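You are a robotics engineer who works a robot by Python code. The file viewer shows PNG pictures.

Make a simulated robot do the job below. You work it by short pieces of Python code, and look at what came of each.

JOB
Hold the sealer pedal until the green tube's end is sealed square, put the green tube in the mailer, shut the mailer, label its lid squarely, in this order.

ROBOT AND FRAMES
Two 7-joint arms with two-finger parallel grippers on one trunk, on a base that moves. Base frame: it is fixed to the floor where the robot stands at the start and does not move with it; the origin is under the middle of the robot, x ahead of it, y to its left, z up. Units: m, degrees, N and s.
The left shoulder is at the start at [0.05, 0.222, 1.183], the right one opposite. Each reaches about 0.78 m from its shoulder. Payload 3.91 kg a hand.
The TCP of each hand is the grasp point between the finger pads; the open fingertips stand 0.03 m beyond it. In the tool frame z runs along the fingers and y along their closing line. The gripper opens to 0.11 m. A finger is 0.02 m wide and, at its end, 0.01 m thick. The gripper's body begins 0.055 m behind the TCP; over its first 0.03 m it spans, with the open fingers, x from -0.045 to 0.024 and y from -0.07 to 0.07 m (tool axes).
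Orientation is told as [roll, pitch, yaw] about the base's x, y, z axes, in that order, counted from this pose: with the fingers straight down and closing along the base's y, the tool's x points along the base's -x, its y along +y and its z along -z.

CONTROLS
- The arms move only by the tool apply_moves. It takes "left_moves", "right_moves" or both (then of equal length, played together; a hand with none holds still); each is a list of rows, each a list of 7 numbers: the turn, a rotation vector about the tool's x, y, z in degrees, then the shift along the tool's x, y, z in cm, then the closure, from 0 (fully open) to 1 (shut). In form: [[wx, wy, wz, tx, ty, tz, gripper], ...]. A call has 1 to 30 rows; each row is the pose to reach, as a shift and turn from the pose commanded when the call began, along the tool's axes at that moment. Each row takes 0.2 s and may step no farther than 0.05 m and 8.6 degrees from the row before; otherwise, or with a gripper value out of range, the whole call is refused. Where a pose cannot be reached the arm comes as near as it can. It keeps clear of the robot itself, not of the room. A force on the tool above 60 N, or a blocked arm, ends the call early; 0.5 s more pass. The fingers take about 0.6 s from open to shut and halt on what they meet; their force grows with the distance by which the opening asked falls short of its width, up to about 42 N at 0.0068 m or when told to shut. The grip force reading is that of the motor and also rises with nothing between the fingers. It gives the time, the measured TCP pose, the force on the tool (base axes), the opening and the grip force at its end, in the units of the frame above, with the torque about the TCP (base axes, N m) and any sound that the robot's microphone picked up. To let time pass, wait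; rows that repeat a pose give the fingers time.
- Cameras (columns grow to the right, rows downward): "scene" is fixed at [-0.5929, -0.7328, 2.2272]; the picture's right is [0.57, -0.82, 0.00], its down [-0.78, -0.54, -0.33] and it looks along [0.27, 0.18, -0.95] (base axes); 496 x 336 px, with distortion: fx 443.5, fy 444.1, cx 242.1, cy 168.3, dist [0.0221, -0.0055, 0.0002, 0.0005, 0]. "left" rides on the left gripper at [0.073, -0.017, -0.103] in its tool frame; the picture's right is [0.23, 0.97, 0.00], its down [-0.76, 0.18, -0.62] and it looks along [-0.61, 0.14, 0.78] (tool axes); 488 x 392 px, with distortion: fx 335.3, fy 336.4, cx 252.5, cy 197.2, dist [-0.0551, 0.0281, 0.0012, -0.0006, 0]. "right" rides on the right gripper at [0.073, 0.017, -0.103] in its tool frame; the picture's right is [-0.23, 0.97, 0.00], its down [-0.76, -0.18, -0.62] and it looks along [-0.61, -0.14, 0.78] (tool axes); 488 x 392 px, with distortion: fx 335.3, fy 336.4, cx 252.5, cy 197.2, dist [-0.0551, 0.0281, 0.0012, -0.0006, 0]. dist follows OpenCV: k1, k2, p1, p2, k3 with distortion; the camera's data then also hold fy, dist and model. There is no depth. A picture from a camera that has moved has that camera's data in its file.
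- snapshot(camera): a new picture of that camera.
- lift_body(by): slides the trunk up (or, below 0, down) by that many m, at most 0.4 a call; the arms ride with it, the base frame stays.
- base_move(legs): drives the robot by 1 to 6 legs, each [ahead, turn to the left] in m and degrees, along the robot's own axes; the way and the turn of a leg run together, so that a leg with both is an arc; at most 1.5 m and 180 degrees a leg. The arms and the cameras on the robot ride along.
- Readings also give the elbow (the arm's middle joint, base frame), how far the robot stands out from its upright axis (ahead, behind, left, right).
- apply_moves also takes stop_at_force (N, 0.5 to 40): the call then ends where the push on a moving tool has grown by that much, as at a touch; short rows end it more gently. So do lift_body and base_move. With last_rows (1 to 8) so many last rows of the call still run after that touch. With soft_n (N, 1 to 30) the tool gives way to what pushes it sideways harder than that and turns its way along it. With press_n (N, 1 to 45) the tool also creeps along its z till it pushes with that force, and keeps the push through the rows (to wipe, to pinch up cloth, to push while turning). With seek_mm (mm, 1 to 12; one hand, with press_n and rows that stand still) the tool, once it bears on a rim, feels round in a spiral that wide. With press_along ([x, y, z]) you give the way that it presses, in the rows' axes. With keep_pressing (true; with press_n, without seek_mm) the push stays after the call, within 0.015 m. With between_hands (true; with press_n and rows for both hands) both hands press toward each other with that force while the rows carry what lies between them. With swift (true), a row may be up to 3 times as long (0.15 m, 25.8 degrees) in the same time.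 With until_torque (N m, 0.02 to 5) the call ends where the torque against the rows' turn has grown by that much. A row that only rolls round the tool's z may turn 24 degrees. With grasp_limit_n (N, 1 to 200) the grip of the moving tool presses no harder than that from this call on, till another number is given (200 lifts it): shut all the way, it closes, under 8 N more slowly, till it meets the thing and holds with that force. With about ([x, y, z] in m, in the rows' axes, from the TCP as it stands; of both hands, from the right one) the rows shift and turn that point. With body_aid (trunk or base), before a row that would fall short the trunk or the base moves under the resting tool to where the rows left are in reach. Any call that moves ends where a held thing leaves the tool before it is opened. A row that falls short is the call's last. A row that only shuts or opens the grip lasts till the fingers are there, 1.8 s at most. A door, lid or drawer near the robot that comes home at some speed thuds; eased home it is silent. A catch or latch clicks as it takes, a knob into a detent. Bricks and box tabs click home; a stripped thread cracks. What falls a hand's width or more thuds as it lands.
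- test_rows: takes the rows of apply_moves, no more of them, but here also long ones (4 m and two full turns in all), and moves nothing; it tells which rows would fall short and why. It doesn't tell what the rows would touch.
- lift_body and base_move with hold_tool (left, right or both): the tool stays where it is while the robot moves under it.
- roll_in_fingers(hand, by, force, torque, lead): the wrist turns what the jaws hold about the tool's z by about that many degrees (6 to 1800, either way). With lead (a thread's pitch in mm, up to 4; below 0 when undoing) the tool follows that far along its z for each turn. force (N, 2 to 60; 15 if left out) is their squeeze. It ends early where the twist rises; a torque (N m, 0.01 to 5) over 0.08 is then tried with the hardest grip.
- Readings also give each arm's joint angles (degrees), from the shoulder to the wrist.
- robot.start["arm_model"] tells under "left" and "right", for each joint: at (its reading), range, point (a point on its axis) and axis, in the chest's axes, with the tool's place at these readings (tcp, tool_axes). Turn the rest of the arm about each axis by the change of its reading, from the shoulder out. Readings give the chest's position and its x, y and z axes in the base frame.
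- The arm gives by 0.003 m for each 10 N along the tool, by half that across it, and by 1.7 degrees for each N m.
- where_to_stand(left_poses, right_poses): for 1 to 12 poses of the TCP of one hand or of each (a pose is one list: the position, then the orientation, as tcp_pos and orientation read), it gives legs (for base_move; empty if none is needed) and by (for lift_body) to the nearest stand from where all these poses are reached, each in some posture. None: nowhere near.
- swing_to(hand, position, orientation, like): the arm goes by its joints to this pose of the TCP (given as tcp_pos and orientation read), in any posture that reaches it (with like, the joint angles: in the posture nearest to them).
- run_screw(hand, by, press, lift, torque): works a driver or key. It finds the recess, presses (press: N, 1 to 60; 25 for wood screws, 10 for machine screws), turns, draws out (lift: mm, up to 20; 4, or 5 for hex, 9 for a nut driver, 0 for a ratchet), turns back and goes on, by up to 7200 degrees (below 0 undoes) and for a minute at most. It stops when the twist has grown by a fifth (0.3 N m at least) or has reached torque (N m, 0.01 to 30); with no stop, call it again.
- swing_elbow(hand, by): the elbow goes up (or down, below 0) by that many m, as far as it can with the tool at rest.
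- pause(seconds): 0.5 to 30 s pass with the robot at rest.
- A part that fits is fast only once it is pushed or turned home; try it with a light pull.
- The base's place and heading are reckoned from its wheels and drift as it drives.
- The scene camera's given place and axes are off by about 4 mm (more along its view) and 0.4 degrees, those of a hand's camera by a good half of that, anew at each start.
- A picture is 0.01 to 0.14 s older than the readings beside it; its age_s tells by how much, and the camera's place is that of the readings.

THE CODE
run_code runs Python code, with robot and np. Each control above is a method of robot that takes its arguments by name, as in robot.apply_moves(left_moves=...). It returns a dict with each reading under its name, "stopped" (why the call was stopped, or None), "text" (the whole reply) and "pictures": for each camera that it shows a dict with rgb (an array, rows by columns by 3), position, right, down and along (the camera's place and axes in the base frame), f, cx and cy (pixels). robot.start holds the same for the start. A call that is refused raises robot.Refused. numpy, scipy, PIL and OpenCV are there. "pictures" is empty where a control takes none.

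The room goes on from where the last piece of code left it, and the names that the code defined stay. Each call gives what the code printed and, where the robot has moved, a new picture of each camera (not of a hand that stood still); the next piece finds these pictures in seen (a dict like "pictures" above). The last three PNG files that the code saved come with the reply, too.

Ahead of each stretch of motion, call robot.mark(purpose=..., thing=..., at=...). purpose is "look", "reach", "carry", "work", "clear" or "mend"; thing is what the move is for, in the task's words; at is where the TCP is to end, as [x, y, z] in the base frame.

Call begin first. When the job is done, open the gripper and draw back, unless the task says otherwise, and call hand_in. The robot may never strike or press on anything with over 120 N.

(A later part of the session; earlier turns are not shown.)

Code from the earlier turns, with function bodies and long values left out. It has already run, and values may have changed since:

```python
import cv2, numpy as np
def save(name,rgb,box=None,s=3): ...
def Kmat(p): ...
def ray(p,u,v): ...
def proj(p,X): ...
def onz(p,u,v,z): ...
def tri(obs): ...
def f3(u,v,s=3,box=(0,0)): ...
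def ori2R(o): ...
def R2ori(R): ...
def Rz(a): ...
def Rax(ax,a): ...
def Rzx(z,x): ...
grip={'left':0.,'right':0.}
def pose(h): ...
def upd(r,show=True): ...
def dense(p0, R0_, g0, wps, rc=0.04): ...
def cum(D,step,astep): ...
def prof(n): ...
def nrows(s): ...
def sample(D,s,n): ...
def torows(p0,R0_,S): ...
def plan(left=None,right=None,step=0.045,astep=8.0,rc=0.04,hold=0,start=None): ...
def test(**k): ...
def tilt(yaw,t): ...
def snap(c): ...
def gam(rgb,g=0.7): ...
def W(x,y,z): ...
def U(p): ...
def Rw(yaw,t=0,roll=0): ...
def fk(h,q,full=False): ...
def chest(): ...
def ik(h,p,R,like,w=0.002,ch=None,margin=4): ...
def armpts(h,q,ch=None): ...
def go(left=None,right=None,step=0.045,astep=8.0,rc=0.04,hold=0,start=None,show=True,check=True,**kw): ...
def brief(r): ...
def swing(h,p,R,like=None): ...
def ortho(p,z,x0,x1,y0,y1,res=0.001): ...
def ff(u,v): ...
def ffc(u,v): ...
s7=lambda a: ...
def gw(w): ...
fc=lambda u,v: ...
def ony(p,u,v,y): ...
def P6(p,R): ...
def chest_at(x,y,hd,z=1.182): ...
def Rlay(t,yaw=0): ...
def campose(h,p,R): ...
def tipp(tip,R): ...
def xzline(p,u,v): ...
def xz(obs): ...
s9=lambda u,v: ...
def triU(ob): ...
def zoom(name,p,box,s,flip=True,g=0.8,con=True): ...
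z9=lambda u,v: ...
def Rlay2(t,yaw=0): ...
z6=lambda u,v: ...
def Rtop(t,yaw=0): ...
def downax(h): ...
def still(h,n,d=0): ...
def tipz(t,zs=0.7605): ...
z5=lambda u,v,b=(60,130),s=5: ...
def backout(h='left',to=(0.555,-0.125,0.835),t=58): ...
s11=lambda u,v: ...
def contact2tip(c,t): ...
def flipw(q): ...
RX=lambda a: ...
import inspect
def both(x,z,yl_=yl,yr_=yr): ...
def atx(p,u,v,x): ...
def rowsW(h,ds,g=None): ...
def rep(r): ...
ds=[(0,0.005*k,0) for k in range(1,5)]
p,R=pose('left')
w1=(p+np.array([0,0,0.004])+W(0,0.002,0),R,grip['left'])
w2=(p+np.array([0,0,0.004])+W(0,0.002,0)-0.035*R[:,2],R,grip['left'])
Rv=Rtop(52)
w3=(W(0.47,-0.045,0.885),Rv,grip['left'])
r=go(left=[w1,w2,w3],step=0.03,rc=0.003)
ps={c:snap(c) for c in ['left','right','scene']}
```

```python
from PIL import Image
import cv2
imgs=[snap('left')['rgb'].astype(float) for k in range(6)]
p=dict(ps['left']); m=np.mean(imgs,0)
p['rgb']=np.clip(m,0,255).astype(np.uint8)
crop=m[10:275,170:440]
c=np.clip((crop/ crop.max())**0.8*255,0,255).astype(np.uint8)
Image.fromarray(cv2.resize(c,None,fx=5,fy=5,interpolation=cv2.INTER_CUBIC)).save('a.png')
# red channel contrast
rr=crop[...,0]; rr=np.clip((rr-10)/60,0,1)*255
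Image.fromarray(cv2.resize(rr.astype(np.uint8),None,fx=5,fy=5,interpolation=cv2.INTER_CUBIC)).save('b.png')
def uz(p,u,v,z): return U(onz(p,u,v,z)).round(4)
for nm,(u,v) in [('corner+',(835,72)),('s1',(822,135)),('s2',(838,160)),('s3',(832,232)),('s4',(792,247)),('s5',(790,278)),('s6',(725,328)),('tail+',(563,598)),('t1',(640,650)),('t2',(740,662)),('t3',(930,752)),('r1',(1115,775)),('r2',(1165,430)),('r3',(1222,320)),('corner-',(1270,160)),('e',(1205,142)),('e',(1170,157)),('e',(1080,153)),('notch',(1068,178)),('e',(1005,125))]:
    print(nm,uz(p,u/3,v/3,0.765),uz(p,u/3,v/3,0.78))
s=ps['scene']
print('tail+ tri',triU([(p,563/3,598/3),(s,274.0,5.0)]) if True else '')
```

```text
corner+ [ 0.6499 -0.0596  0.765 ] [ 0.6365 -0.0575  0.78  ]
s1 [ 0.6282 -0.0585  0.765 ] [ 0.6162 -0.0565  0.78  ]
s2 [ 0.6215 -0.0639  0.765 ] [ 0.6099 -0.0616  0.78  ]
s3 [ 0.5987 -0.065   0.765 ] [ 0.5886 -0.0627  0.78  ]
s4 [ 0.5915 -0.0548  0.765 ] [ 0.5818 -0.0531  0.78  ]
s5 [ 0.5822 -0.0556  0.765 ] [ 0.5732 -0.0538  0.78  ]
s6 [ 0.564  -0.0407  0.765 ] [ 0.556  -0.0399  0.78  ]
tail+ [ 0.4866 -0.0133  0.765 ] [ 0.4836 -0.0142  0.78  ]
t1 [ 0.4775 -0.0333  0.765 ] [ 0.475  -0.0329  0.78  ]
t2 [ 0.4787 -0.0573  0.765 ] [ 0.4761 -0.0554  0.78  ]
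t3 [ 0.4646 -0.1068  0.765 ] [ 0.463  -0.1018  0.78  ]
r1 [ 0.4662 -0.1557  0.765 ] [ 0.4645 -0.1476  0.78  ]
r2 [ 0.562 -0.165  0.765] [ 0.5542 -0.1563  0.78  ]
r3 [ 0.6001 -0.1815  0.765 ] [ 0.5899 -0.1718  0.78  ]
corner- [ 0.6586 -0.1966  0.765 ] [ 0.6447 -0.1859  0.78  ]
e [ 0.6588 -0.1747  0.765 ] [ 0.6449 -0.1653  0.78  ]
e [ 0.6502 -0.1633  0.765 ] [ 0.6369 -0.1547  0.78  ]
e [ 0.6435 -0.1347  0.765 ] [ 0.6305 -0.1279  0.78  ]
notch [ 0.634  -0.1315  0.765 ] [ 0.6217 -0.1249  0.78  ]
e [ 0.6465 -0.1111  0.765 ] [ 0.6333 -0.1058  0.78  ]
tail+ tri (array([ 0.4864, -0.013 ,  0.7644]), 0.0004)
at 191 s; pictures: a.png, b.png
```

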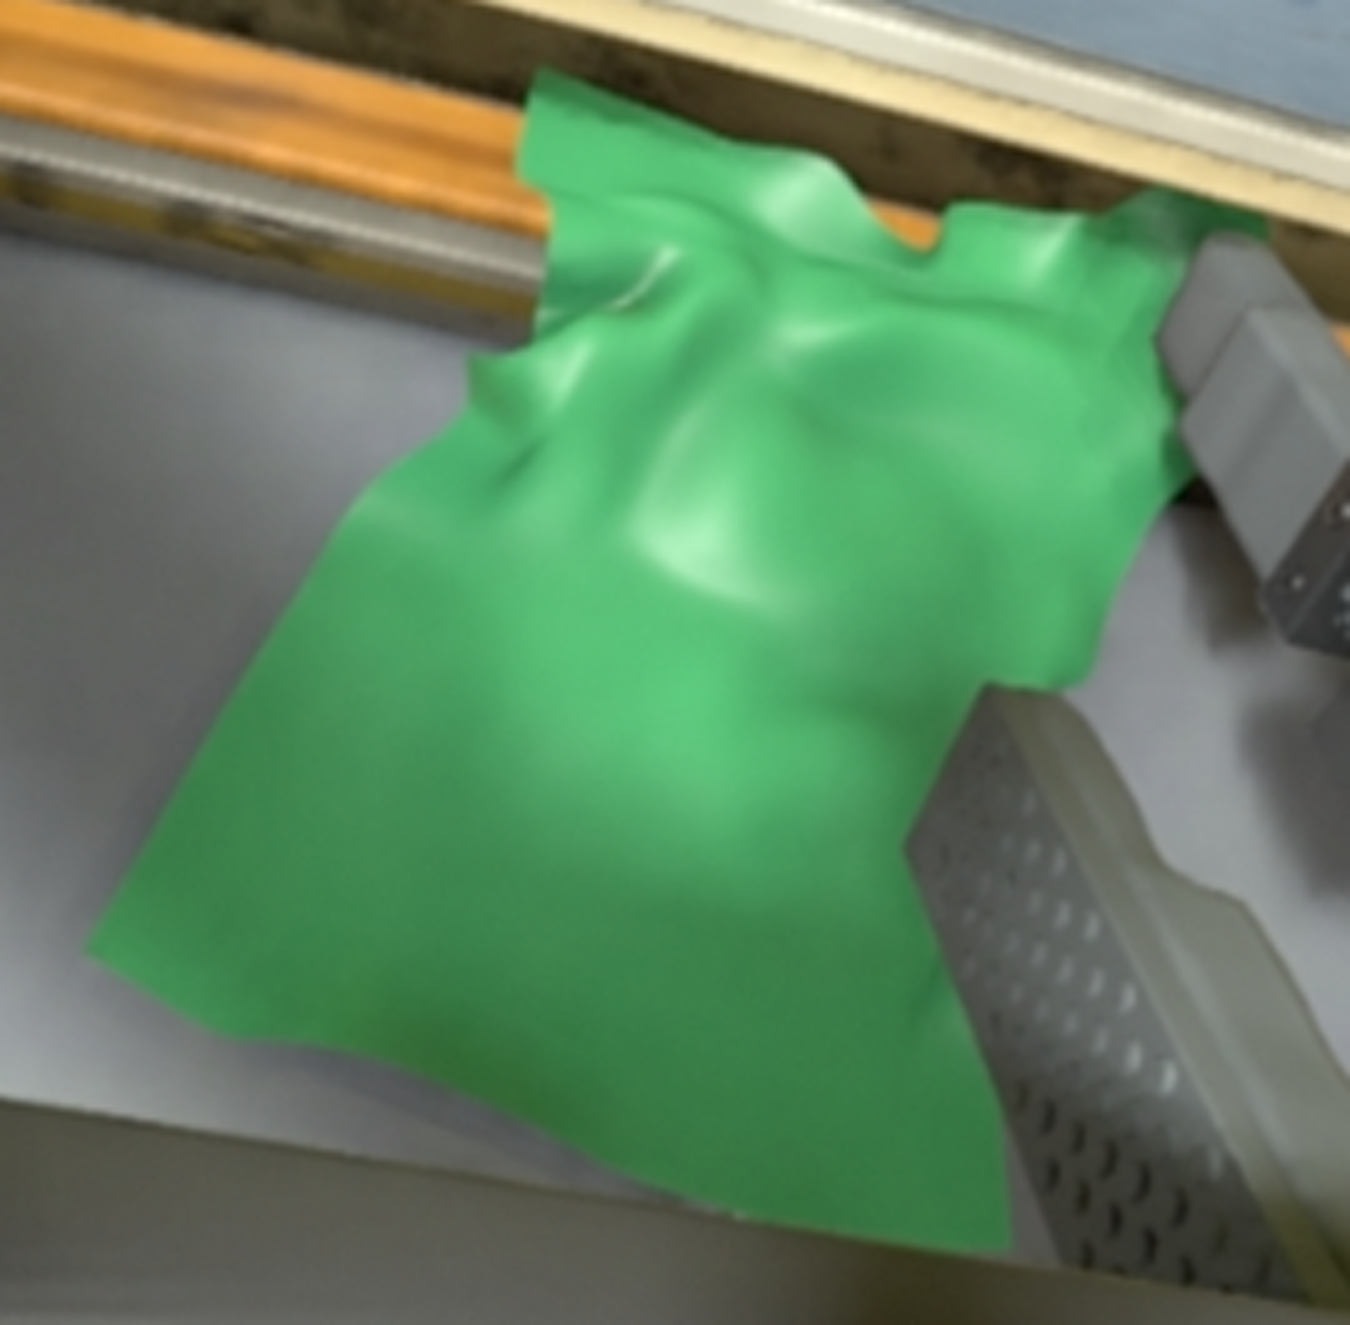

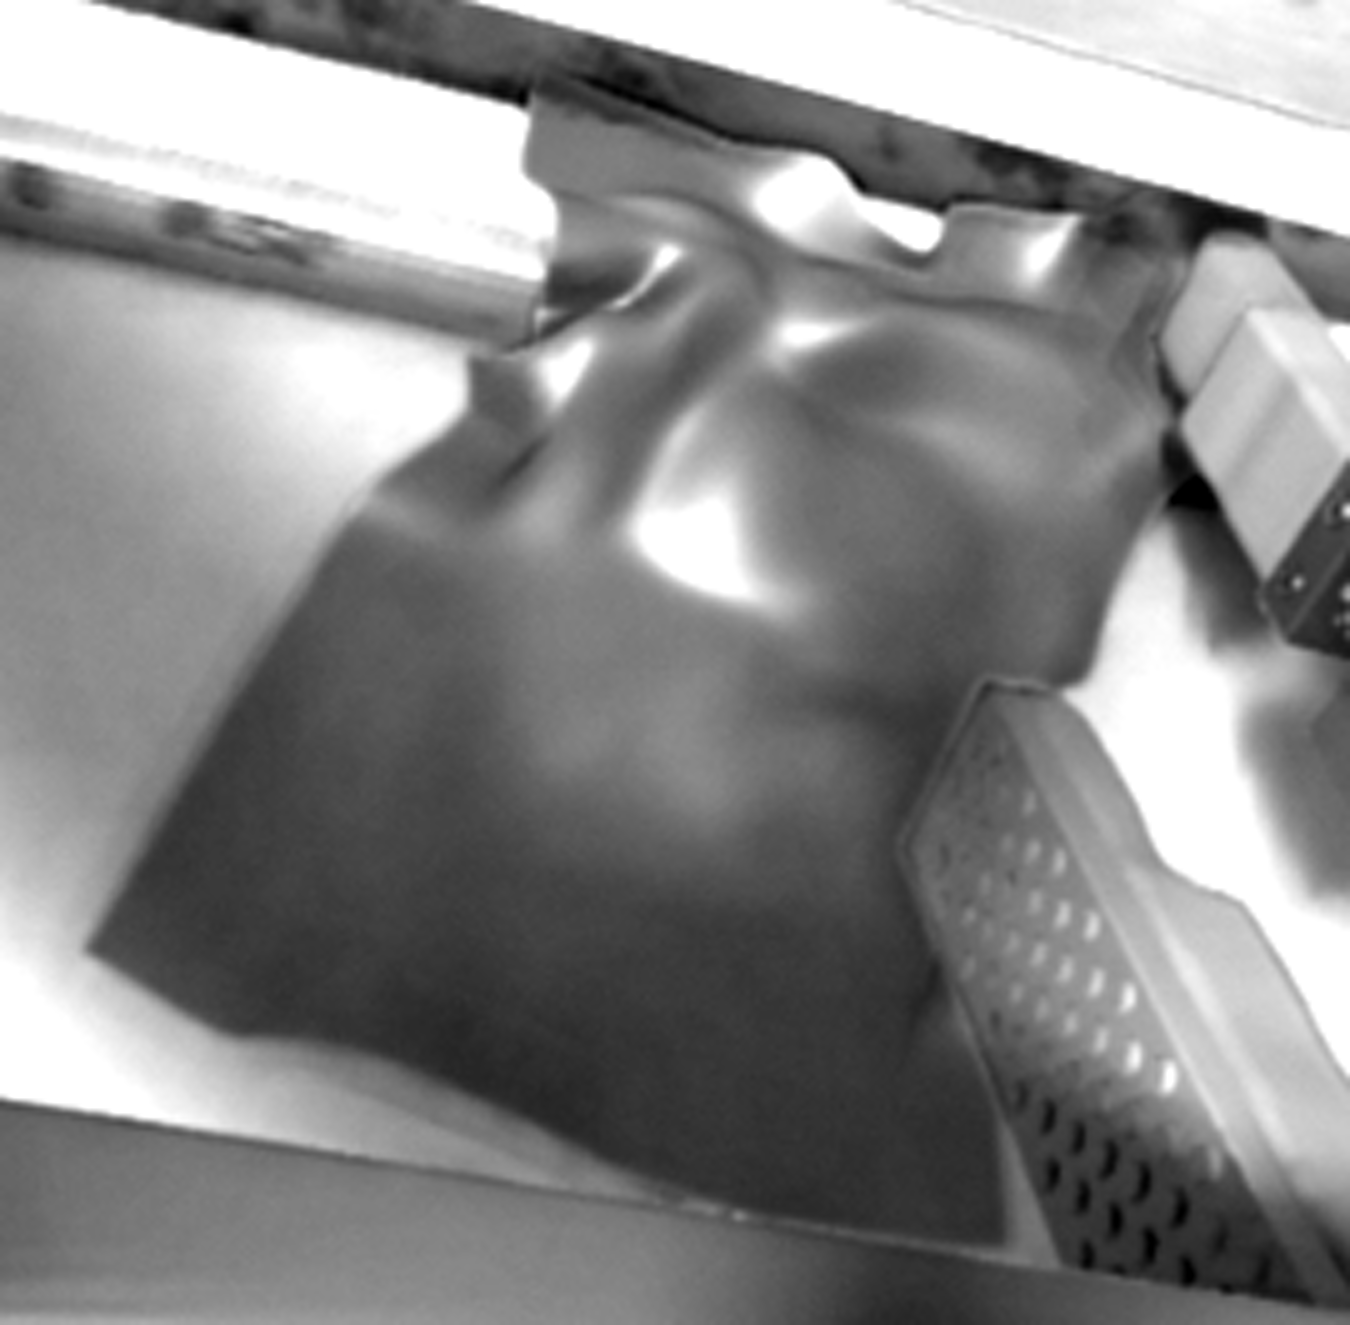

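```python
Rl=RX(2.2)@Rtop(64)
g=grip['left']; yl=-0.0135
T=lambda x,z,y=None:(tipp(np.array([x,yl if y is None else y,z]),Rl),Rl,g)
wps=[T(0.585,0.812),T(0.600,0.8005),T(0.6174,0.7935)]
robot.mark(purpose='reach',thing="green tube's end",at=list(map(float,wps[-1][0])))
r=go(left=wps[:1],step=0.03); 
r=go(left=wps[1:],step=0.006,rc=0.002,stop_at_force=4); rep(r)
ps={c:snap(c) for c in ['left']}
zoom('a.png',ps['left'],(0,0,488,392),3,False)
```

```text
t 192.7 stopped: None
left U [ 0.5567 -0.0139  0.8264] ori [ -5.6  63.8 174.9] F [0.5 0.6 0. ] w 0.1005 g 0.0 q [106.0, 47.3, -124.9, 125.1, -151.7, 96.3, 119.0]
right U [ 0.5944 -0.2249  0.8031] ori [ -0.5 -58.8   0.7] F [-1.4  0.7 10.9] w 0.0996 g 0.8 q [95.4, -3.7, -118.3, 60.9, -132.0, 23.9, -107.3]
t 194.9 stopped: None
left U [ 0.5899 -0.0145  0.8071] ori [ -4.9  64.4 175.7] F [ 0.9 -0.6  0. ] w 0.1005 g 0.1 q [103.3, 47.8, -126.1, 118.4, -155.4, 90.3, 118.2]
right U [ 0.5944 -0.2249  0.8031] ori [ -0.5 -58.8   0.7] F [-1.4  0.6 11.8] w 0.0996 g 0.2 q [95.4, -3.7, -118.3, 60.9, -132.1, 23.9, -107.3]
left tip [ 0.6169 -0.0139  0.7942] F [ 0.9 -0.6  0. ] T [-0.   -0.02 -0.02] w 0.1005
right tip [ 0.6201 -0.2248  0.7876] F [-1.4  0.6 11.8] T [ 0.63 -0.22  0.08] w 0.0996
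t 194.9 None
at 195 s; pictures: scene, left, a.png
```

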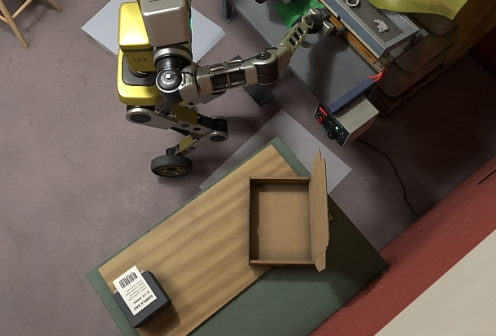

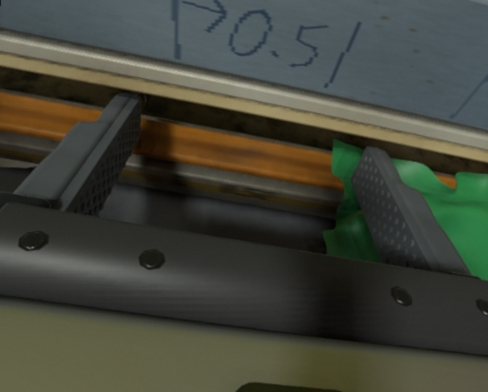

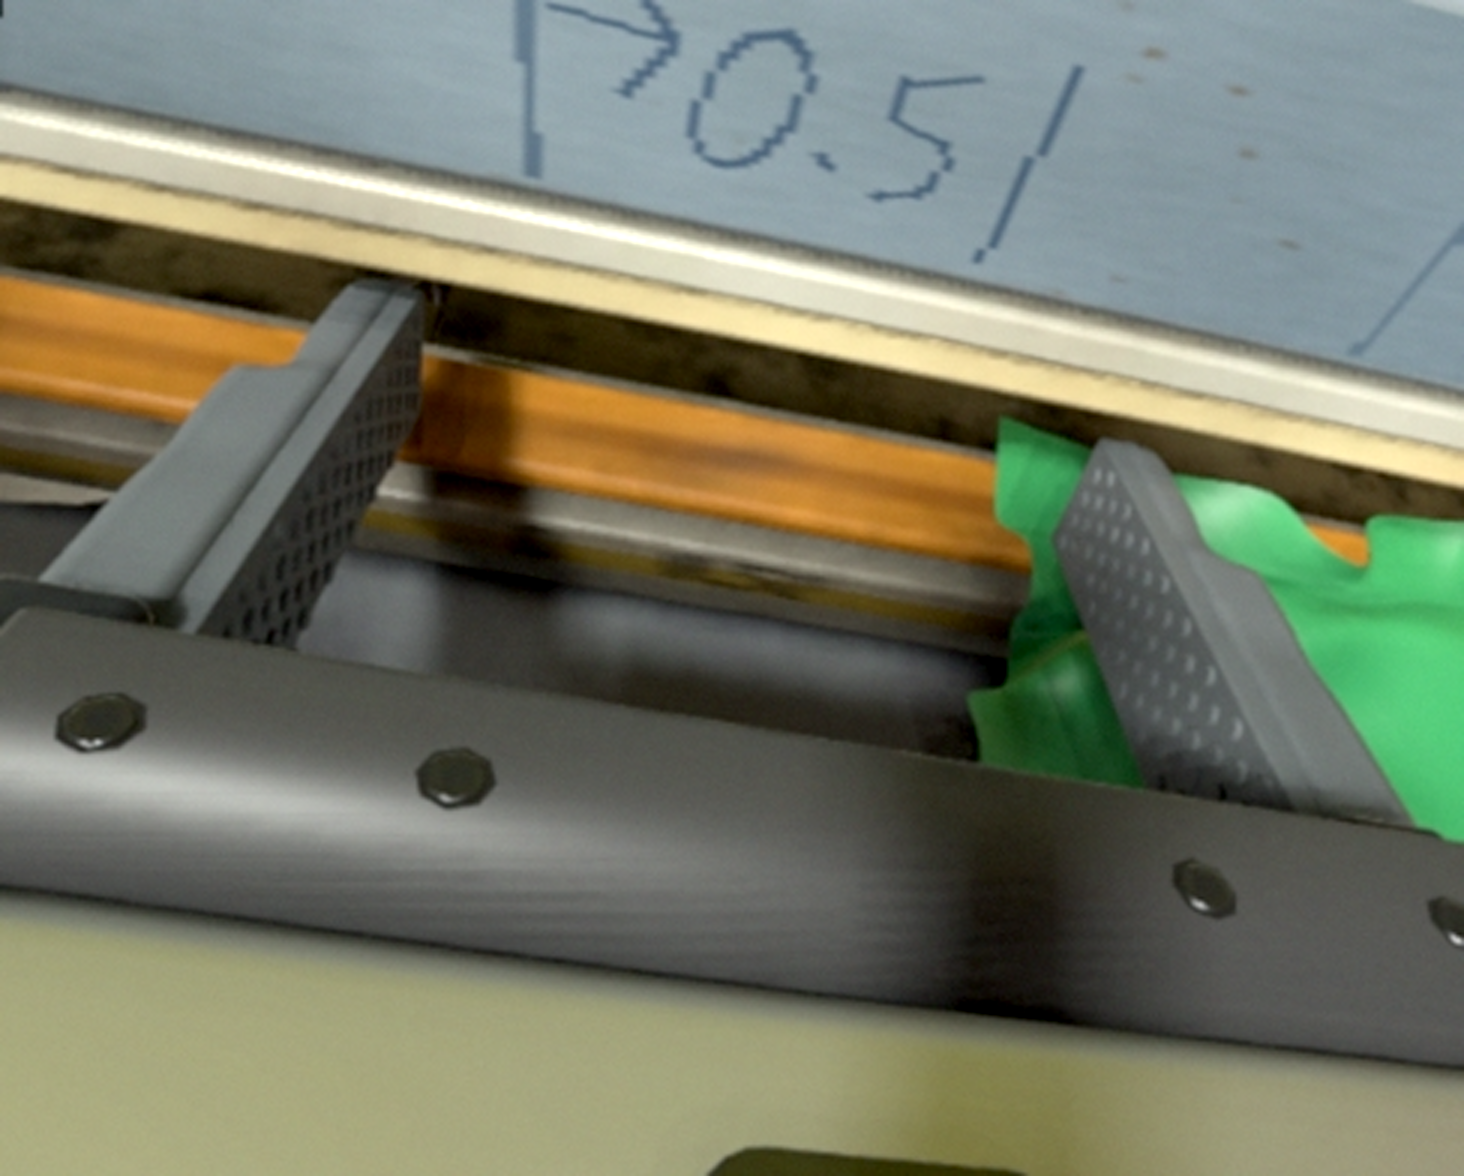

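```python
p,R=pose('left')
ds=[(0,0,0)]*6+[(0.0025*k,0.001*k,0) for k in range(1,5)]+[(0.01,0.004,0)]
robot.mark(purpose='work',thing="green tube's end",at=list(map(float,p+W(0.01,0.004,-0.005))))
r=robot.apply_moves(left_moves=rowsW('left',ds),press_n=15,press_along=downax('left'),keep_pressing=True); rep(r)
print([l for l in r['text'].split('\n') if 'press' in l])
ps={c:snap(c) for c in ['left','right']}
zoom('a.png',ps['left'],(0,0,488,392),3,False)
zoom('b.png',ps['right'],(0,0,488,392),3)
```

```text
left tip [ 0.6247 -0.0136  0.7871] F [-2.4 -0.8 15.1] T [-0.81 -0.25 -0.17] w 0.1006
right tip [ 0.6195 -0.2249  0.7877] F [1.2 0.5 9.9] T [ 0.54 -0.21 -0.04] w 0.0996
t 197.4 None
['left_still pressing with: 15', 'right_still pressing with: 11']
at 197 s; pictures: scene, left, a.png, b.png
```

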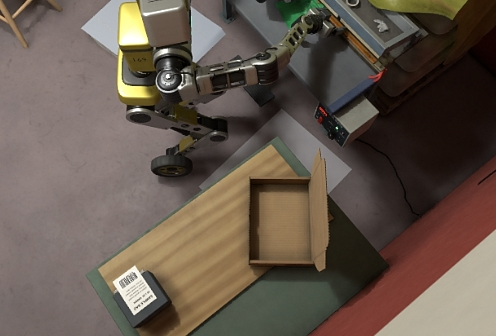

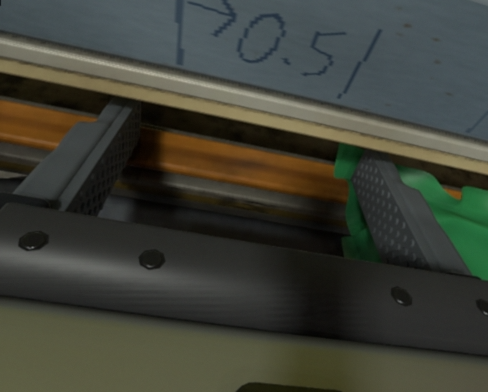

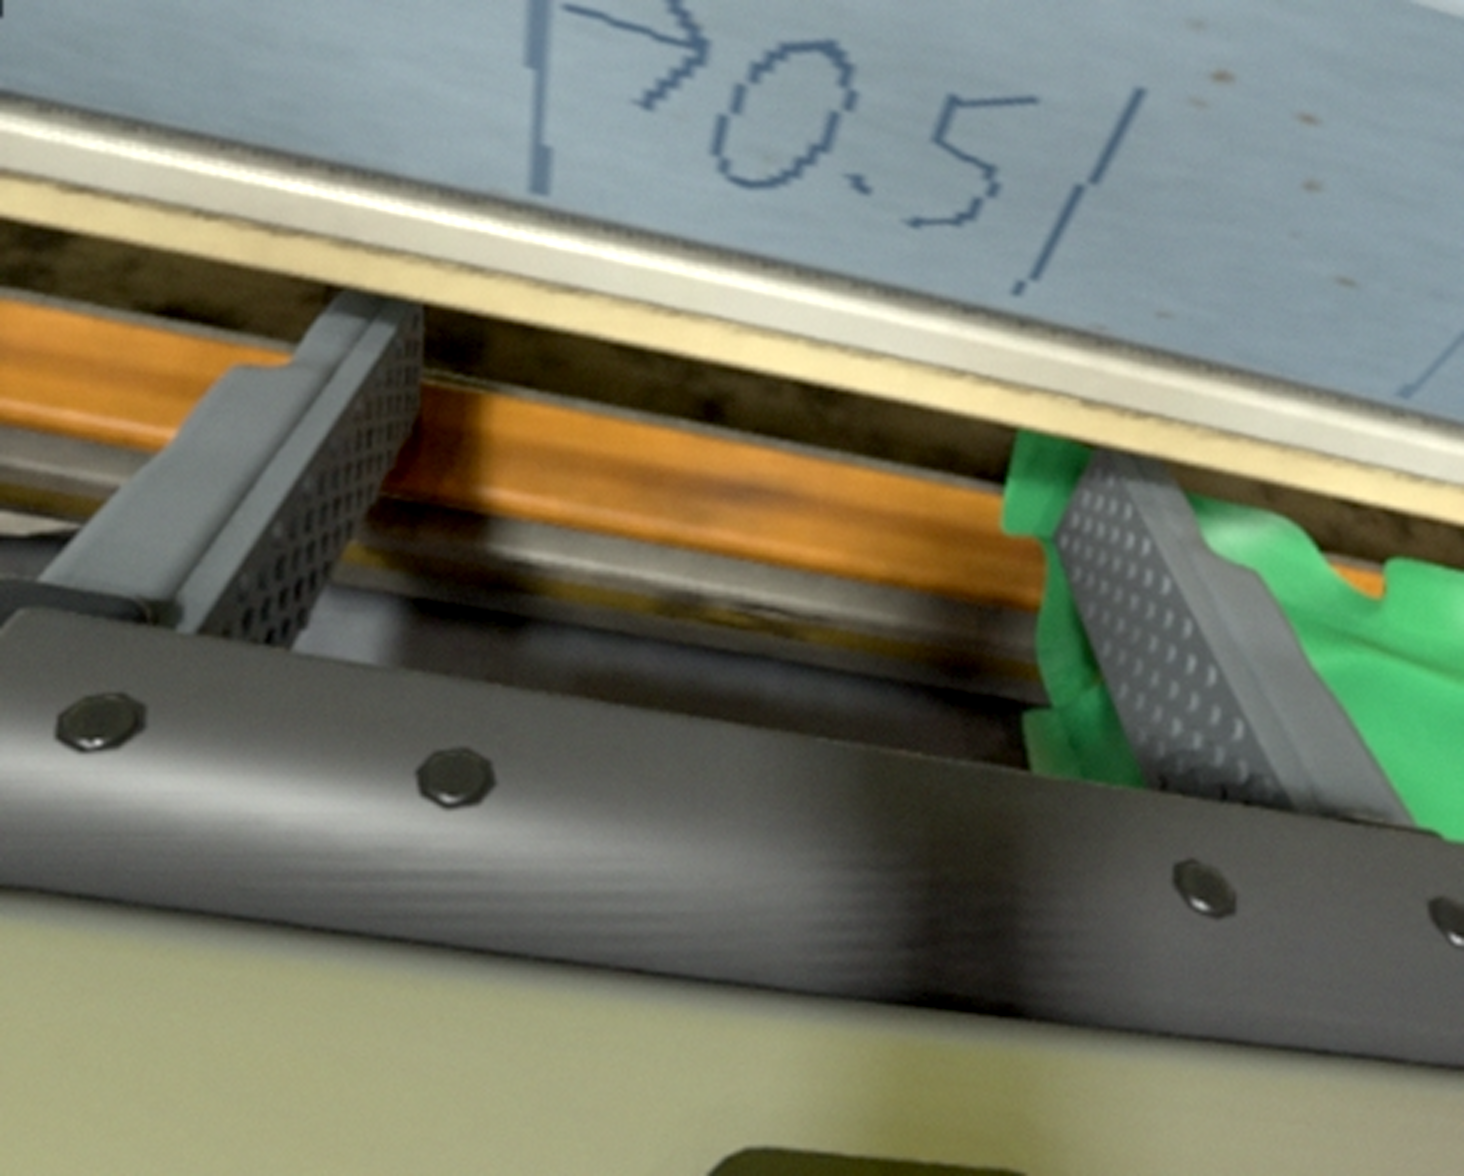

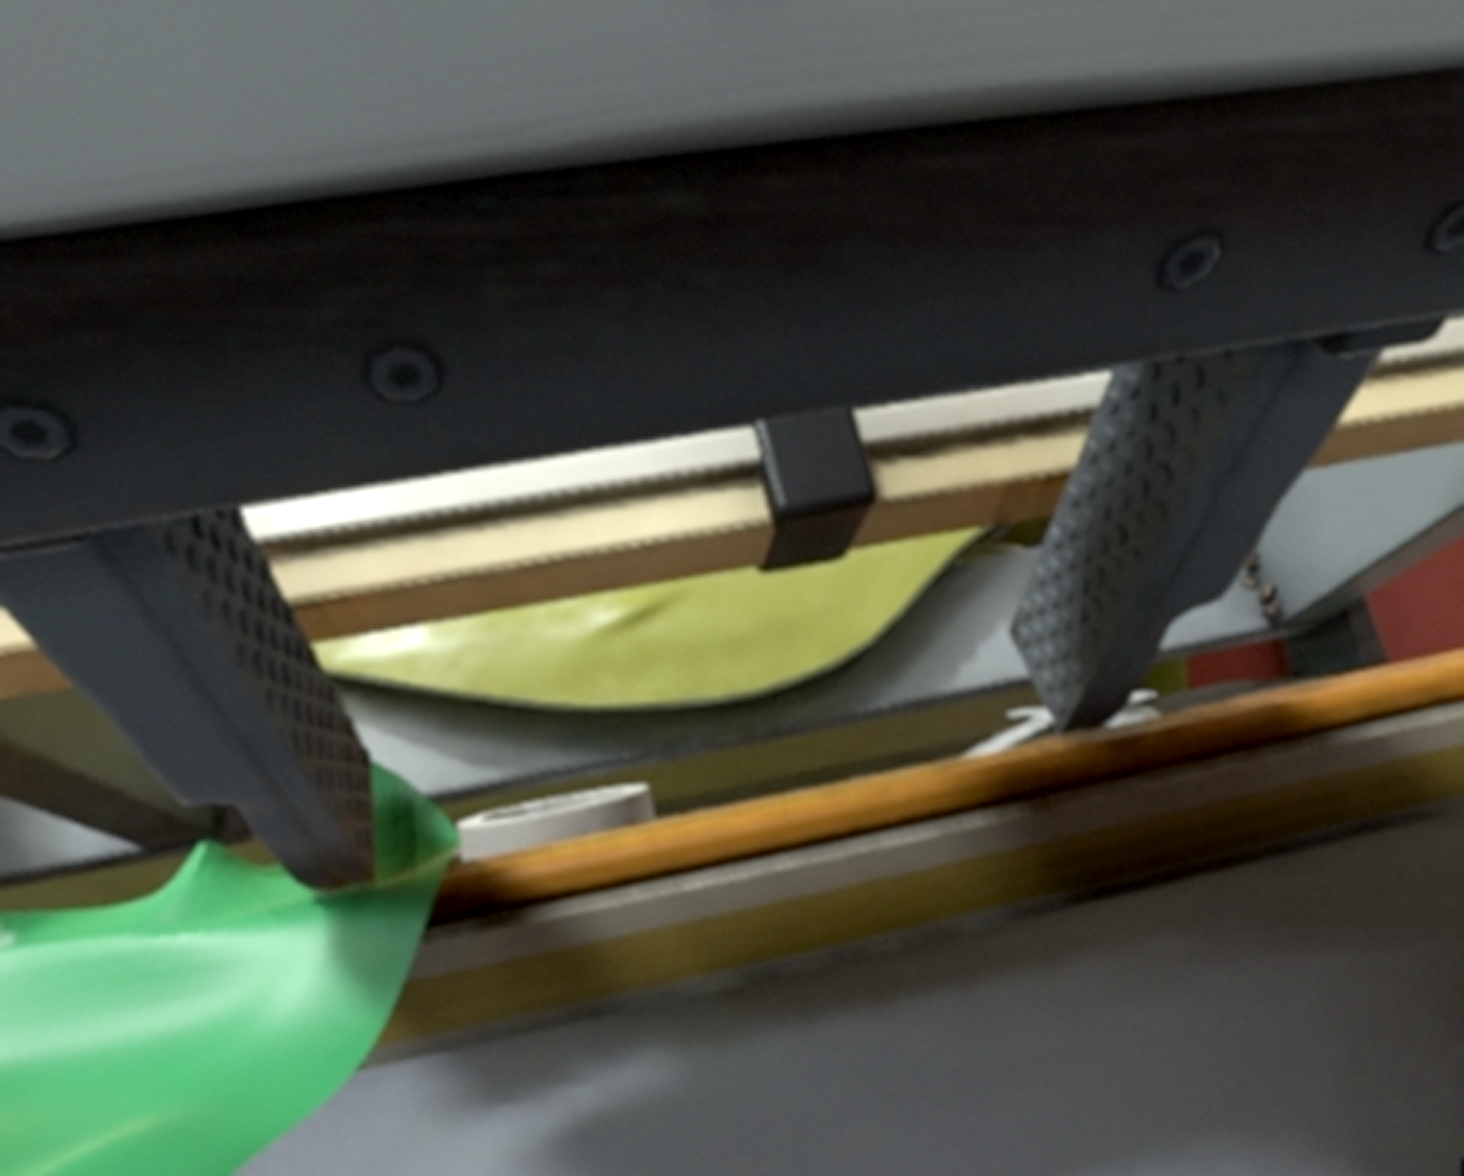

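```python
from scipy.spatial.transform import Rotation as Rot
def rowsWR(h,ds,g=None):
    # ds: (dx,dy,dz,rollX' deg)
    p,R=pose(h); g=grip[h] if g is None else g
    out=[]
    for d in ds:
        w=R.T@W(1,0,0)*d[3]
        out.append([*map(float,w),*map(float,100*R.T@W(*d[:3])),g])
    return out
print(RX(10)@W(0,1,0))
p,R=pose('right')
ds=[(0,0,0.0005,-0.6),(0,0,0.001,-1.2)]+[(0.0003*k,-0.004*k,0.001,-1.4) for k in range(1,6)]
robot.mark(purpose='work',thing="green tube's end",at=list(map(float,p+W(0.0,-0.02,0))))
r=robot.apply_moves(right_moves=rowsWR('right',ds),press_n=20,press_along=downax('right'),keep_pressing=True); rep(r)
print([l for l in r['text'].split('\n') if 'press' in l or 'orient' in l])
ps={c:snap(c) for c in ['left','right']}
zoom('a.png',ps['left'],(0,0,488,392),3,False)
zoom('b.png',ps['right'],(0,0,488,392),3)
```

```text
[0.3011 0.9377 0.1736]
left tip [ 0.6249 -0.014   0.7871] F [-0.8 -4.1 13.2] T [-0.82 -0.3  -0.15] w 0.101
right tip [ 0.6206 -0.2365  0.7871] F [-0.5  8.5 18.7] T [ 1.18 -0.36  0.21] w 0.1005
t 199.3 None
['left_orientation: [0.2, 65.7, 161.9]', 'left_still pressing with: 15', 'right_orientation: [0.0, -59.5, -16.5]', 'right_still pressing with: 20']
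at 199 s; pictures: scene, right, a.png, b.png
```

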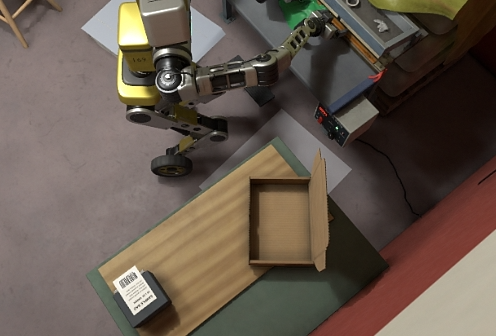

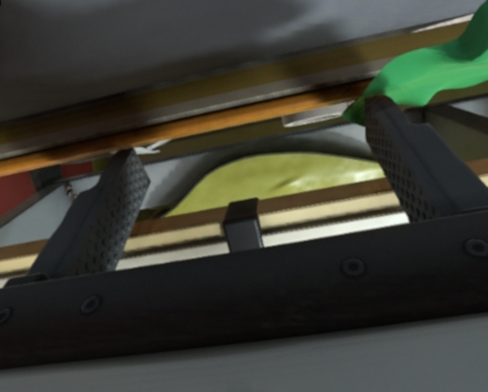

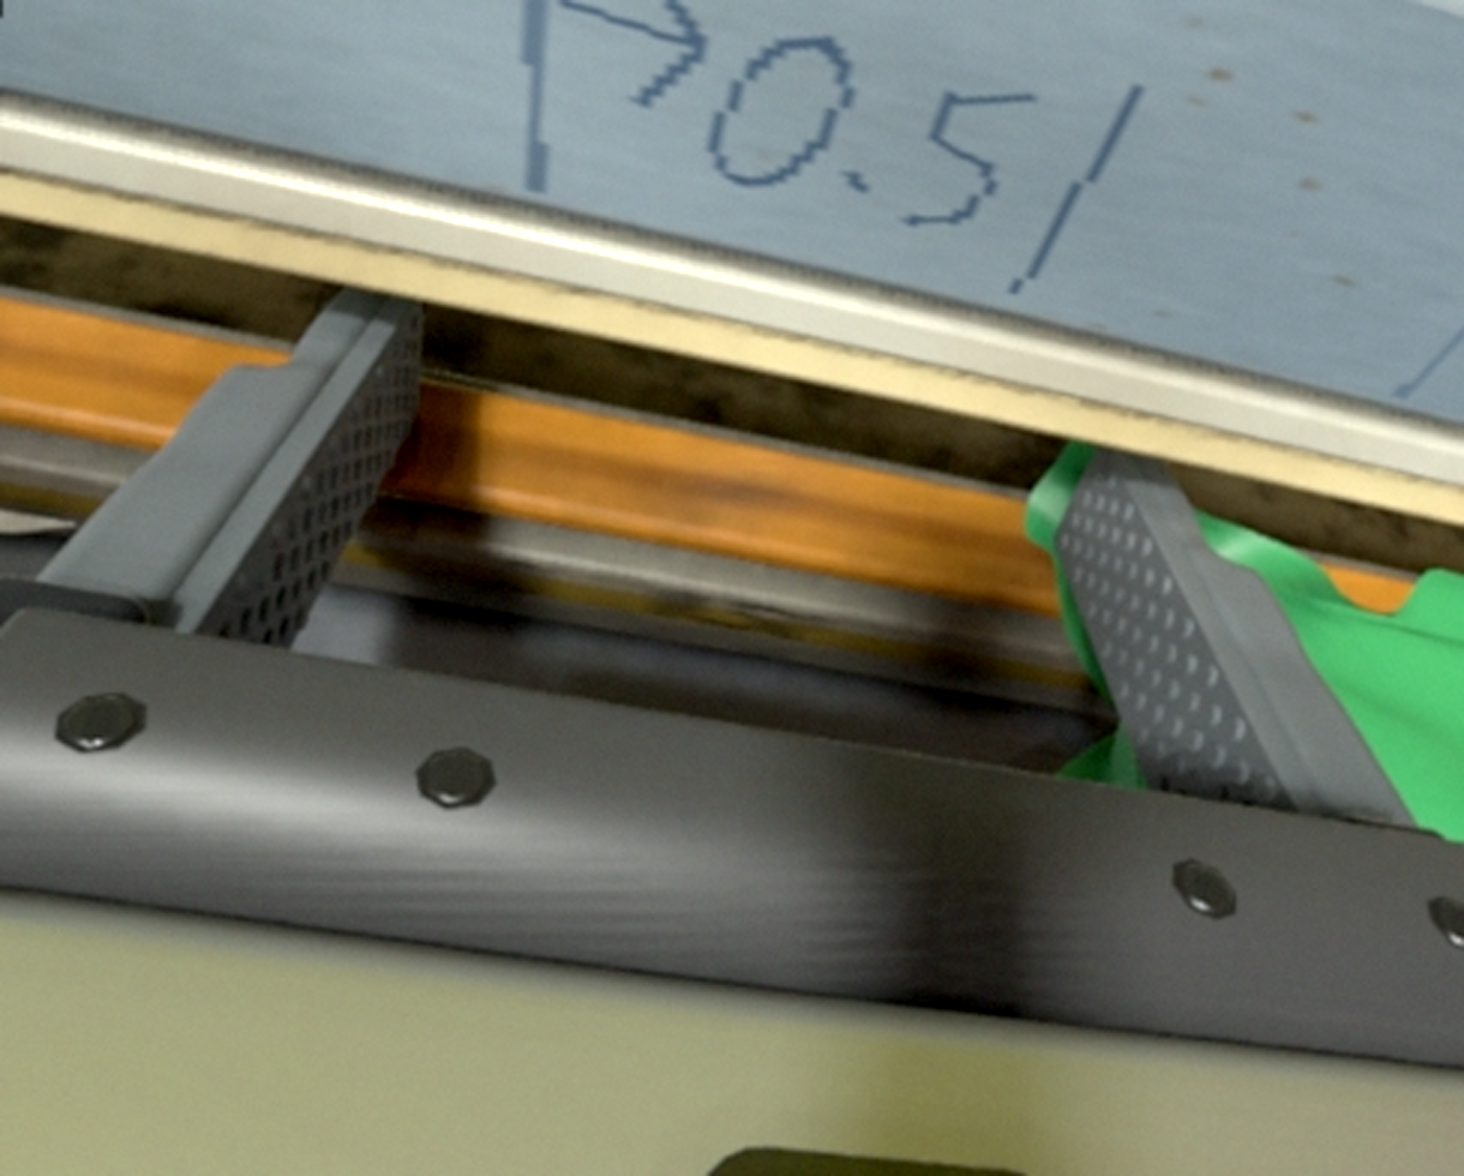

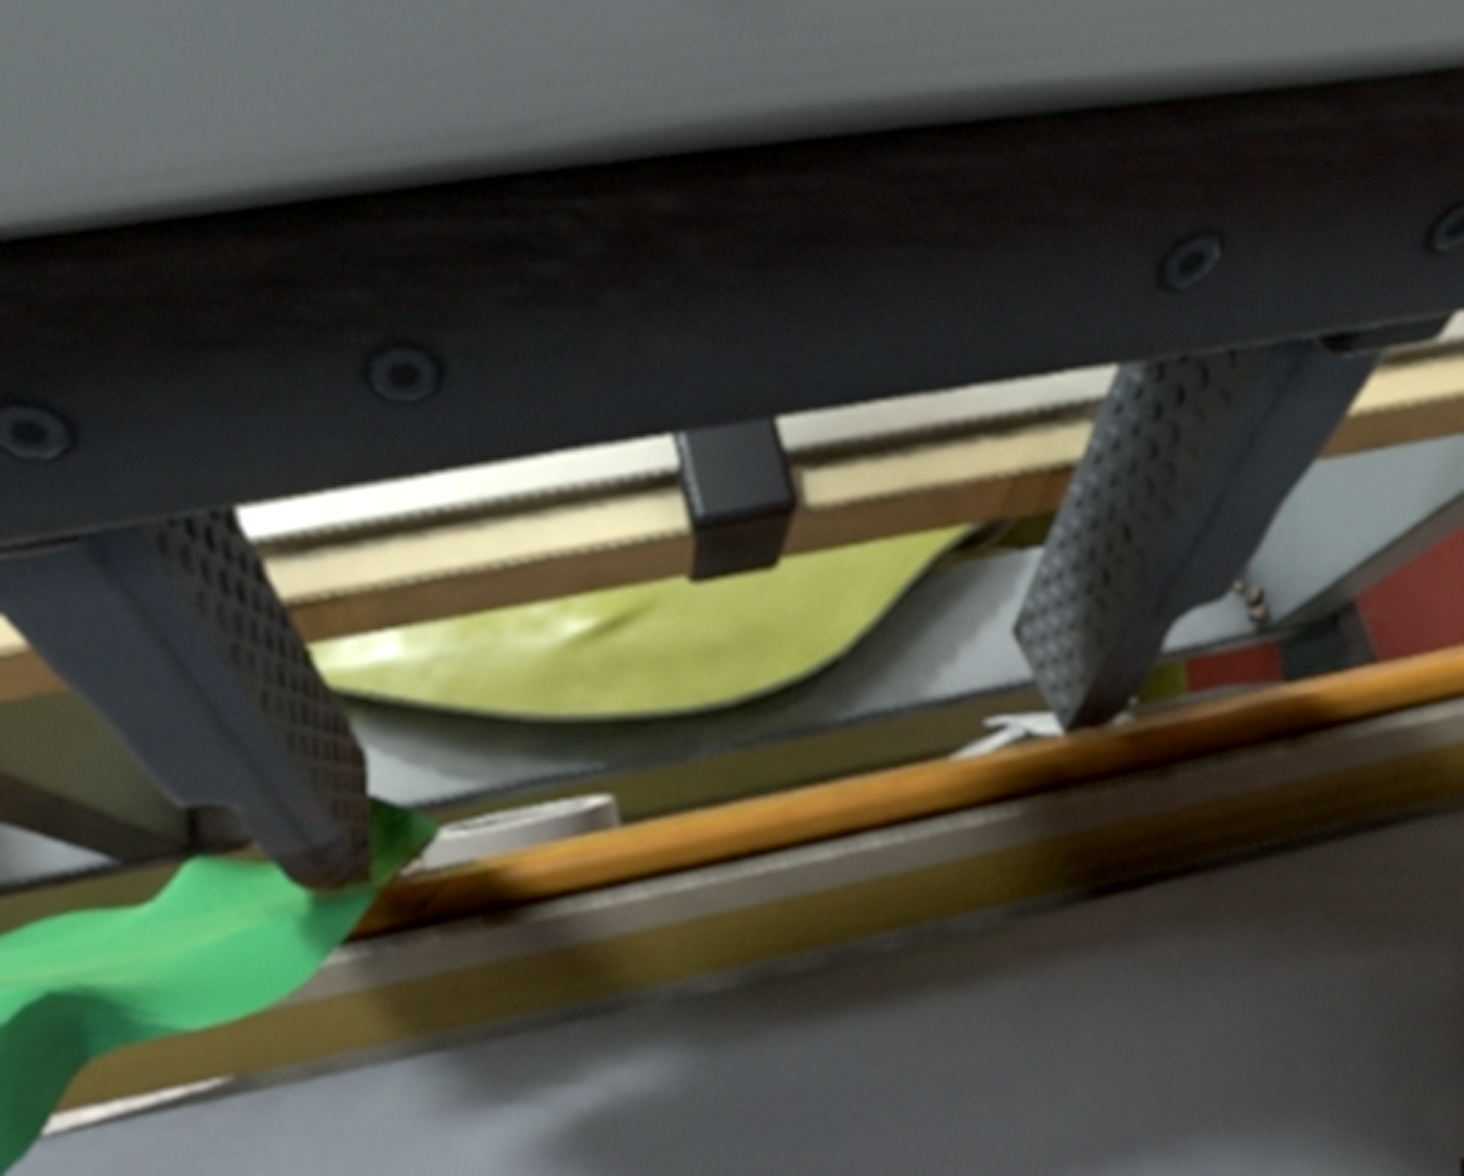

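```python
s=snap('scene')
zoom('c.png',s,(250,0,350,60),14,False)
imgs=[snap('right')['rgb'].astype(float) for k in range(4)]
p=dict(ps['right']); p['rgb']=np.mean(imgs,0).astype(np.uint8)
zoom('b.png',p,(320,0,488,160),8)
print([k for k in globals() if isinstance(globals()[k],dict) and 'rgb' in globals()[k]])
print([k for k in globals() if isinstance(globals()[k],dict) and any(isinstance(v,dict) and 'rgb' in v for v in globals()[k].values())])
import os;print(os.listdir('.'))
```

```text
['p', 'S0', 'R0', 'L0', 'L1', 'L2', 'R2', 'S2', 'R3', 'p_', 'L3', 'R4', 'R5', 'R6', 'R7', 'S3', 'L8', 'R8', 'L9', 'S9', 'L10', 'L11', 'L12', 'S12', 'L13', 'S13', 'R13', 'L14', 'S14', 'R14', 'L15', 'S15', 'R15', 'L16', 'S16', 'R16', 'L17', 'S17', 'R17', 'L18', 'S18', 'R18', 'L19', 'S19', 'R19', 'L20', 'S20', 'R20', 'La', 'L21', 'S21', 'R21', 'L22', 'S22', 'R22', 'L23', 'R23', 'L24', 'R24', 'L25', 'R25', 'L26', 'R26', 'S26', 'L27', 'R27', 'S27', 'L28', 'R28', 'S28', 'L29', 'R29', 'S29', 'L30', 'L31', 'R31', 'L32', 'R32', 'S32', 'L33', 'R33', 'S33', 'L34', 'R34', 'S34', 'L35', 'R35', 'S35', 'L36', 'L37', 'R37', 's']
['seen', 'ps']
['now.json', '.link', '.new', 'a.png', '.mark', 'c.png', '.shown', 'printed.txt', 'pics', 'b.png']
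at 200 s; pictures: c.png, b.png
```

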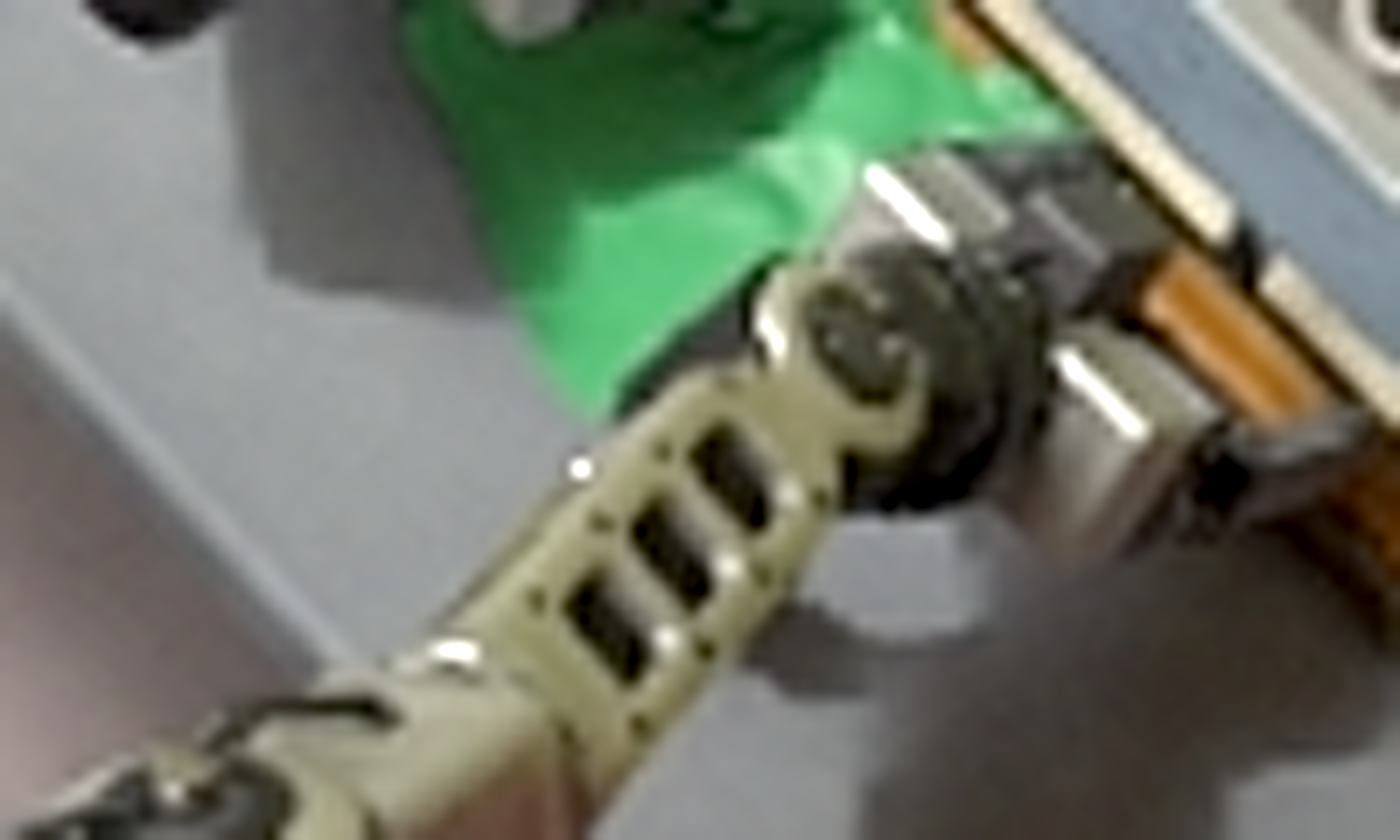

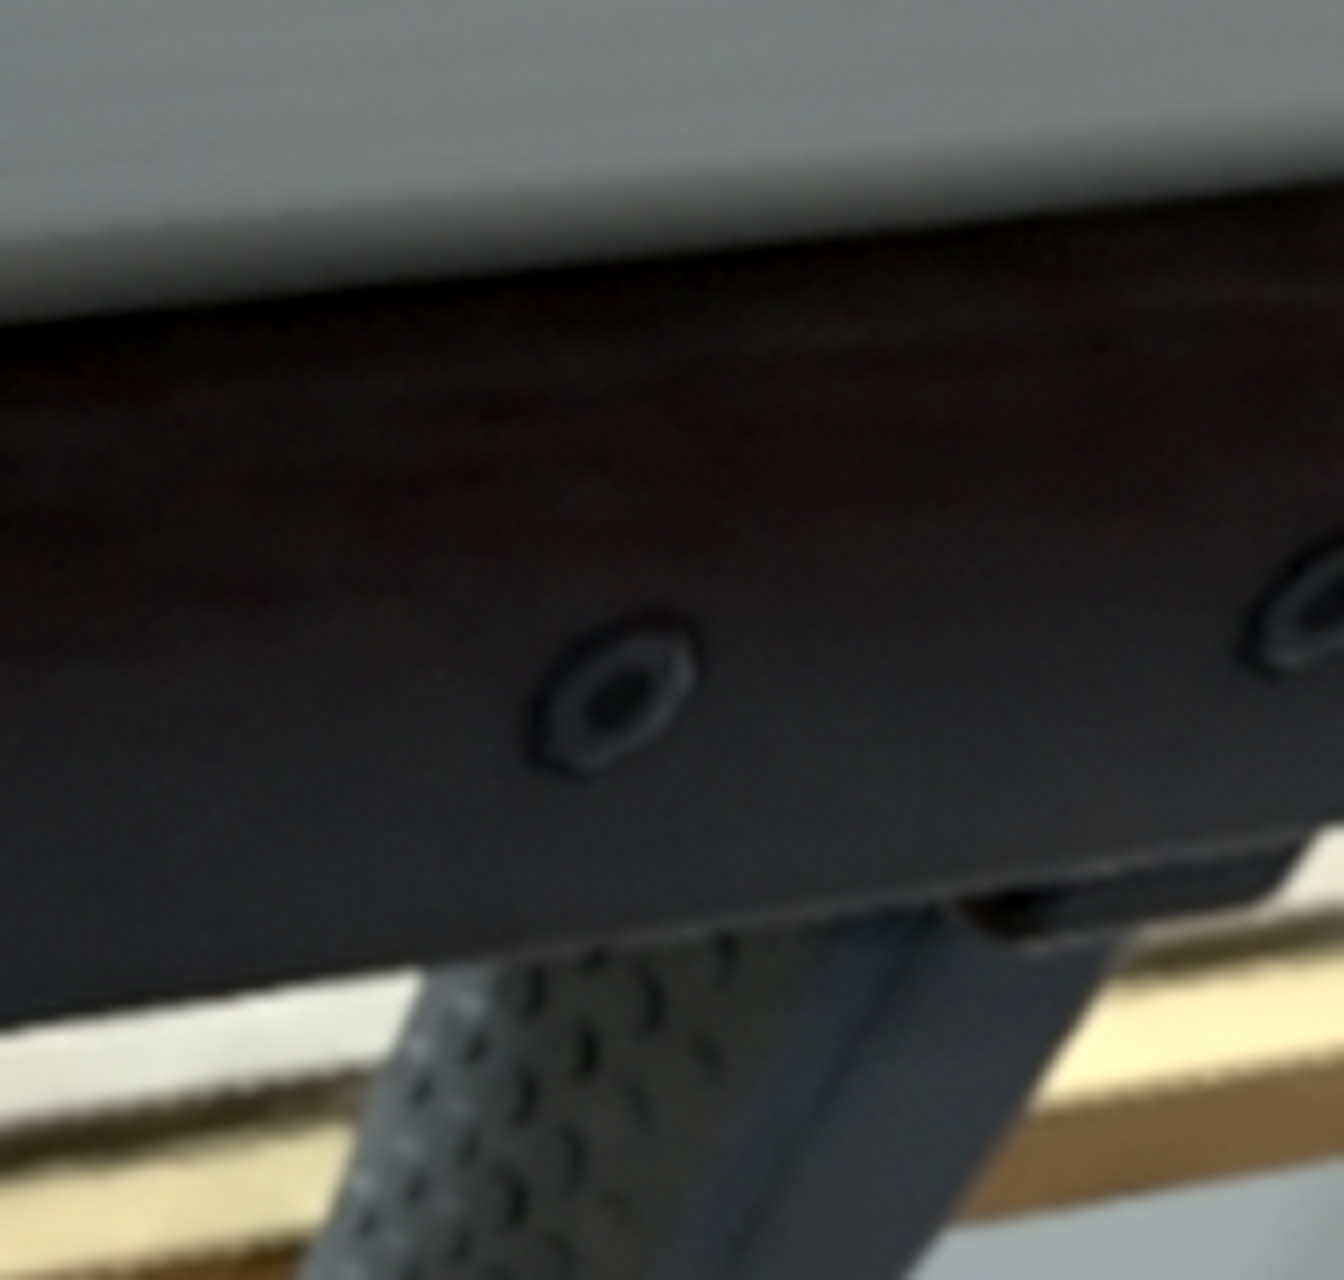

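```python
from PIL import ImageDraw
def gmask(im):
    im=im.astype(float); return (im[...,1]>1.35*im[...,0])&(im[...,1]>1.15*im[...,2])&(im[...,1]>35)
names=['L0','L1','L2','R2','R3','L3','R4','R5','R6','R7','L8','R8','L9','L10','L11','L12','L13','R13','L14','R14','L15','R15','L16','R16','L17','R17','L18','R18','L19','R19','L20','R20','La','L21','R21','L22','R22','L23','R23','L24','R24','L25','R25','L26','R26','L27','R27','L28','R28','L29','R29','L30','L31','R31','L32','R32','L33','R33','L34','R34','L35','R35','L36','L37','R37']
sel=[n for n in names if gmask(globals()[n]['rgb']).sum()>2500]
print(len(sel),sel)
def mont(sel,fn,cols=5,w=366,h=294):
    rows=(len(sel)+cols-1)//cols
    M=Image.new('RGB',(cols*w,rows*h))
    for i,n in enumerate(sel):
        im=globals()[n]['rgb'].astype(float); im=(np.clip(im/255*1.3,0,1)**0.75*255).astype(np.uint8)
        I=Image.fromarray(im[::-1,::-1]).resize((w,h),Image.LANCZOS); ImageDraw.Draw(I).text((4,4),n,fill=(255,0,0))
        M.paste(I,((i%cols)*w,(i//cols)*h))
    M.save(fn)
k=(len(sel)+2)//3
mont(sel[:k],'a.png');mont(sel[k:2*k],'b.png');mont(sel[2*k:],'c.png')
```

```text
56 ['R3', 'R5', 'R6', 'R7', 'L8', 'L9', 'L10', 'L11', 'L12', 'L13', 'L14', 'L15', 'R15', 'L16', 'R16', 'L17', 'R17', 'L18', 'R18', 'L19', 'R19', 'L20', 'R20', 'La', 'L21', 'R21', 'L22', 'R22', 'L23', 'R23', 'L24', 'R24', 'L25', 'R25', 'L26', 'R26', 'L27', 'R27', 'L28', 'R28', 'L29', 'R29', 'L30', 'L31', 'R31', 'L32', 'R32', 'L33', 'R33', 'L34', 'R34', 'L35', 'R35', 'L36', 'L37', 'R37']
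at 200 s; pictures: a.png, b.png, c.png
```

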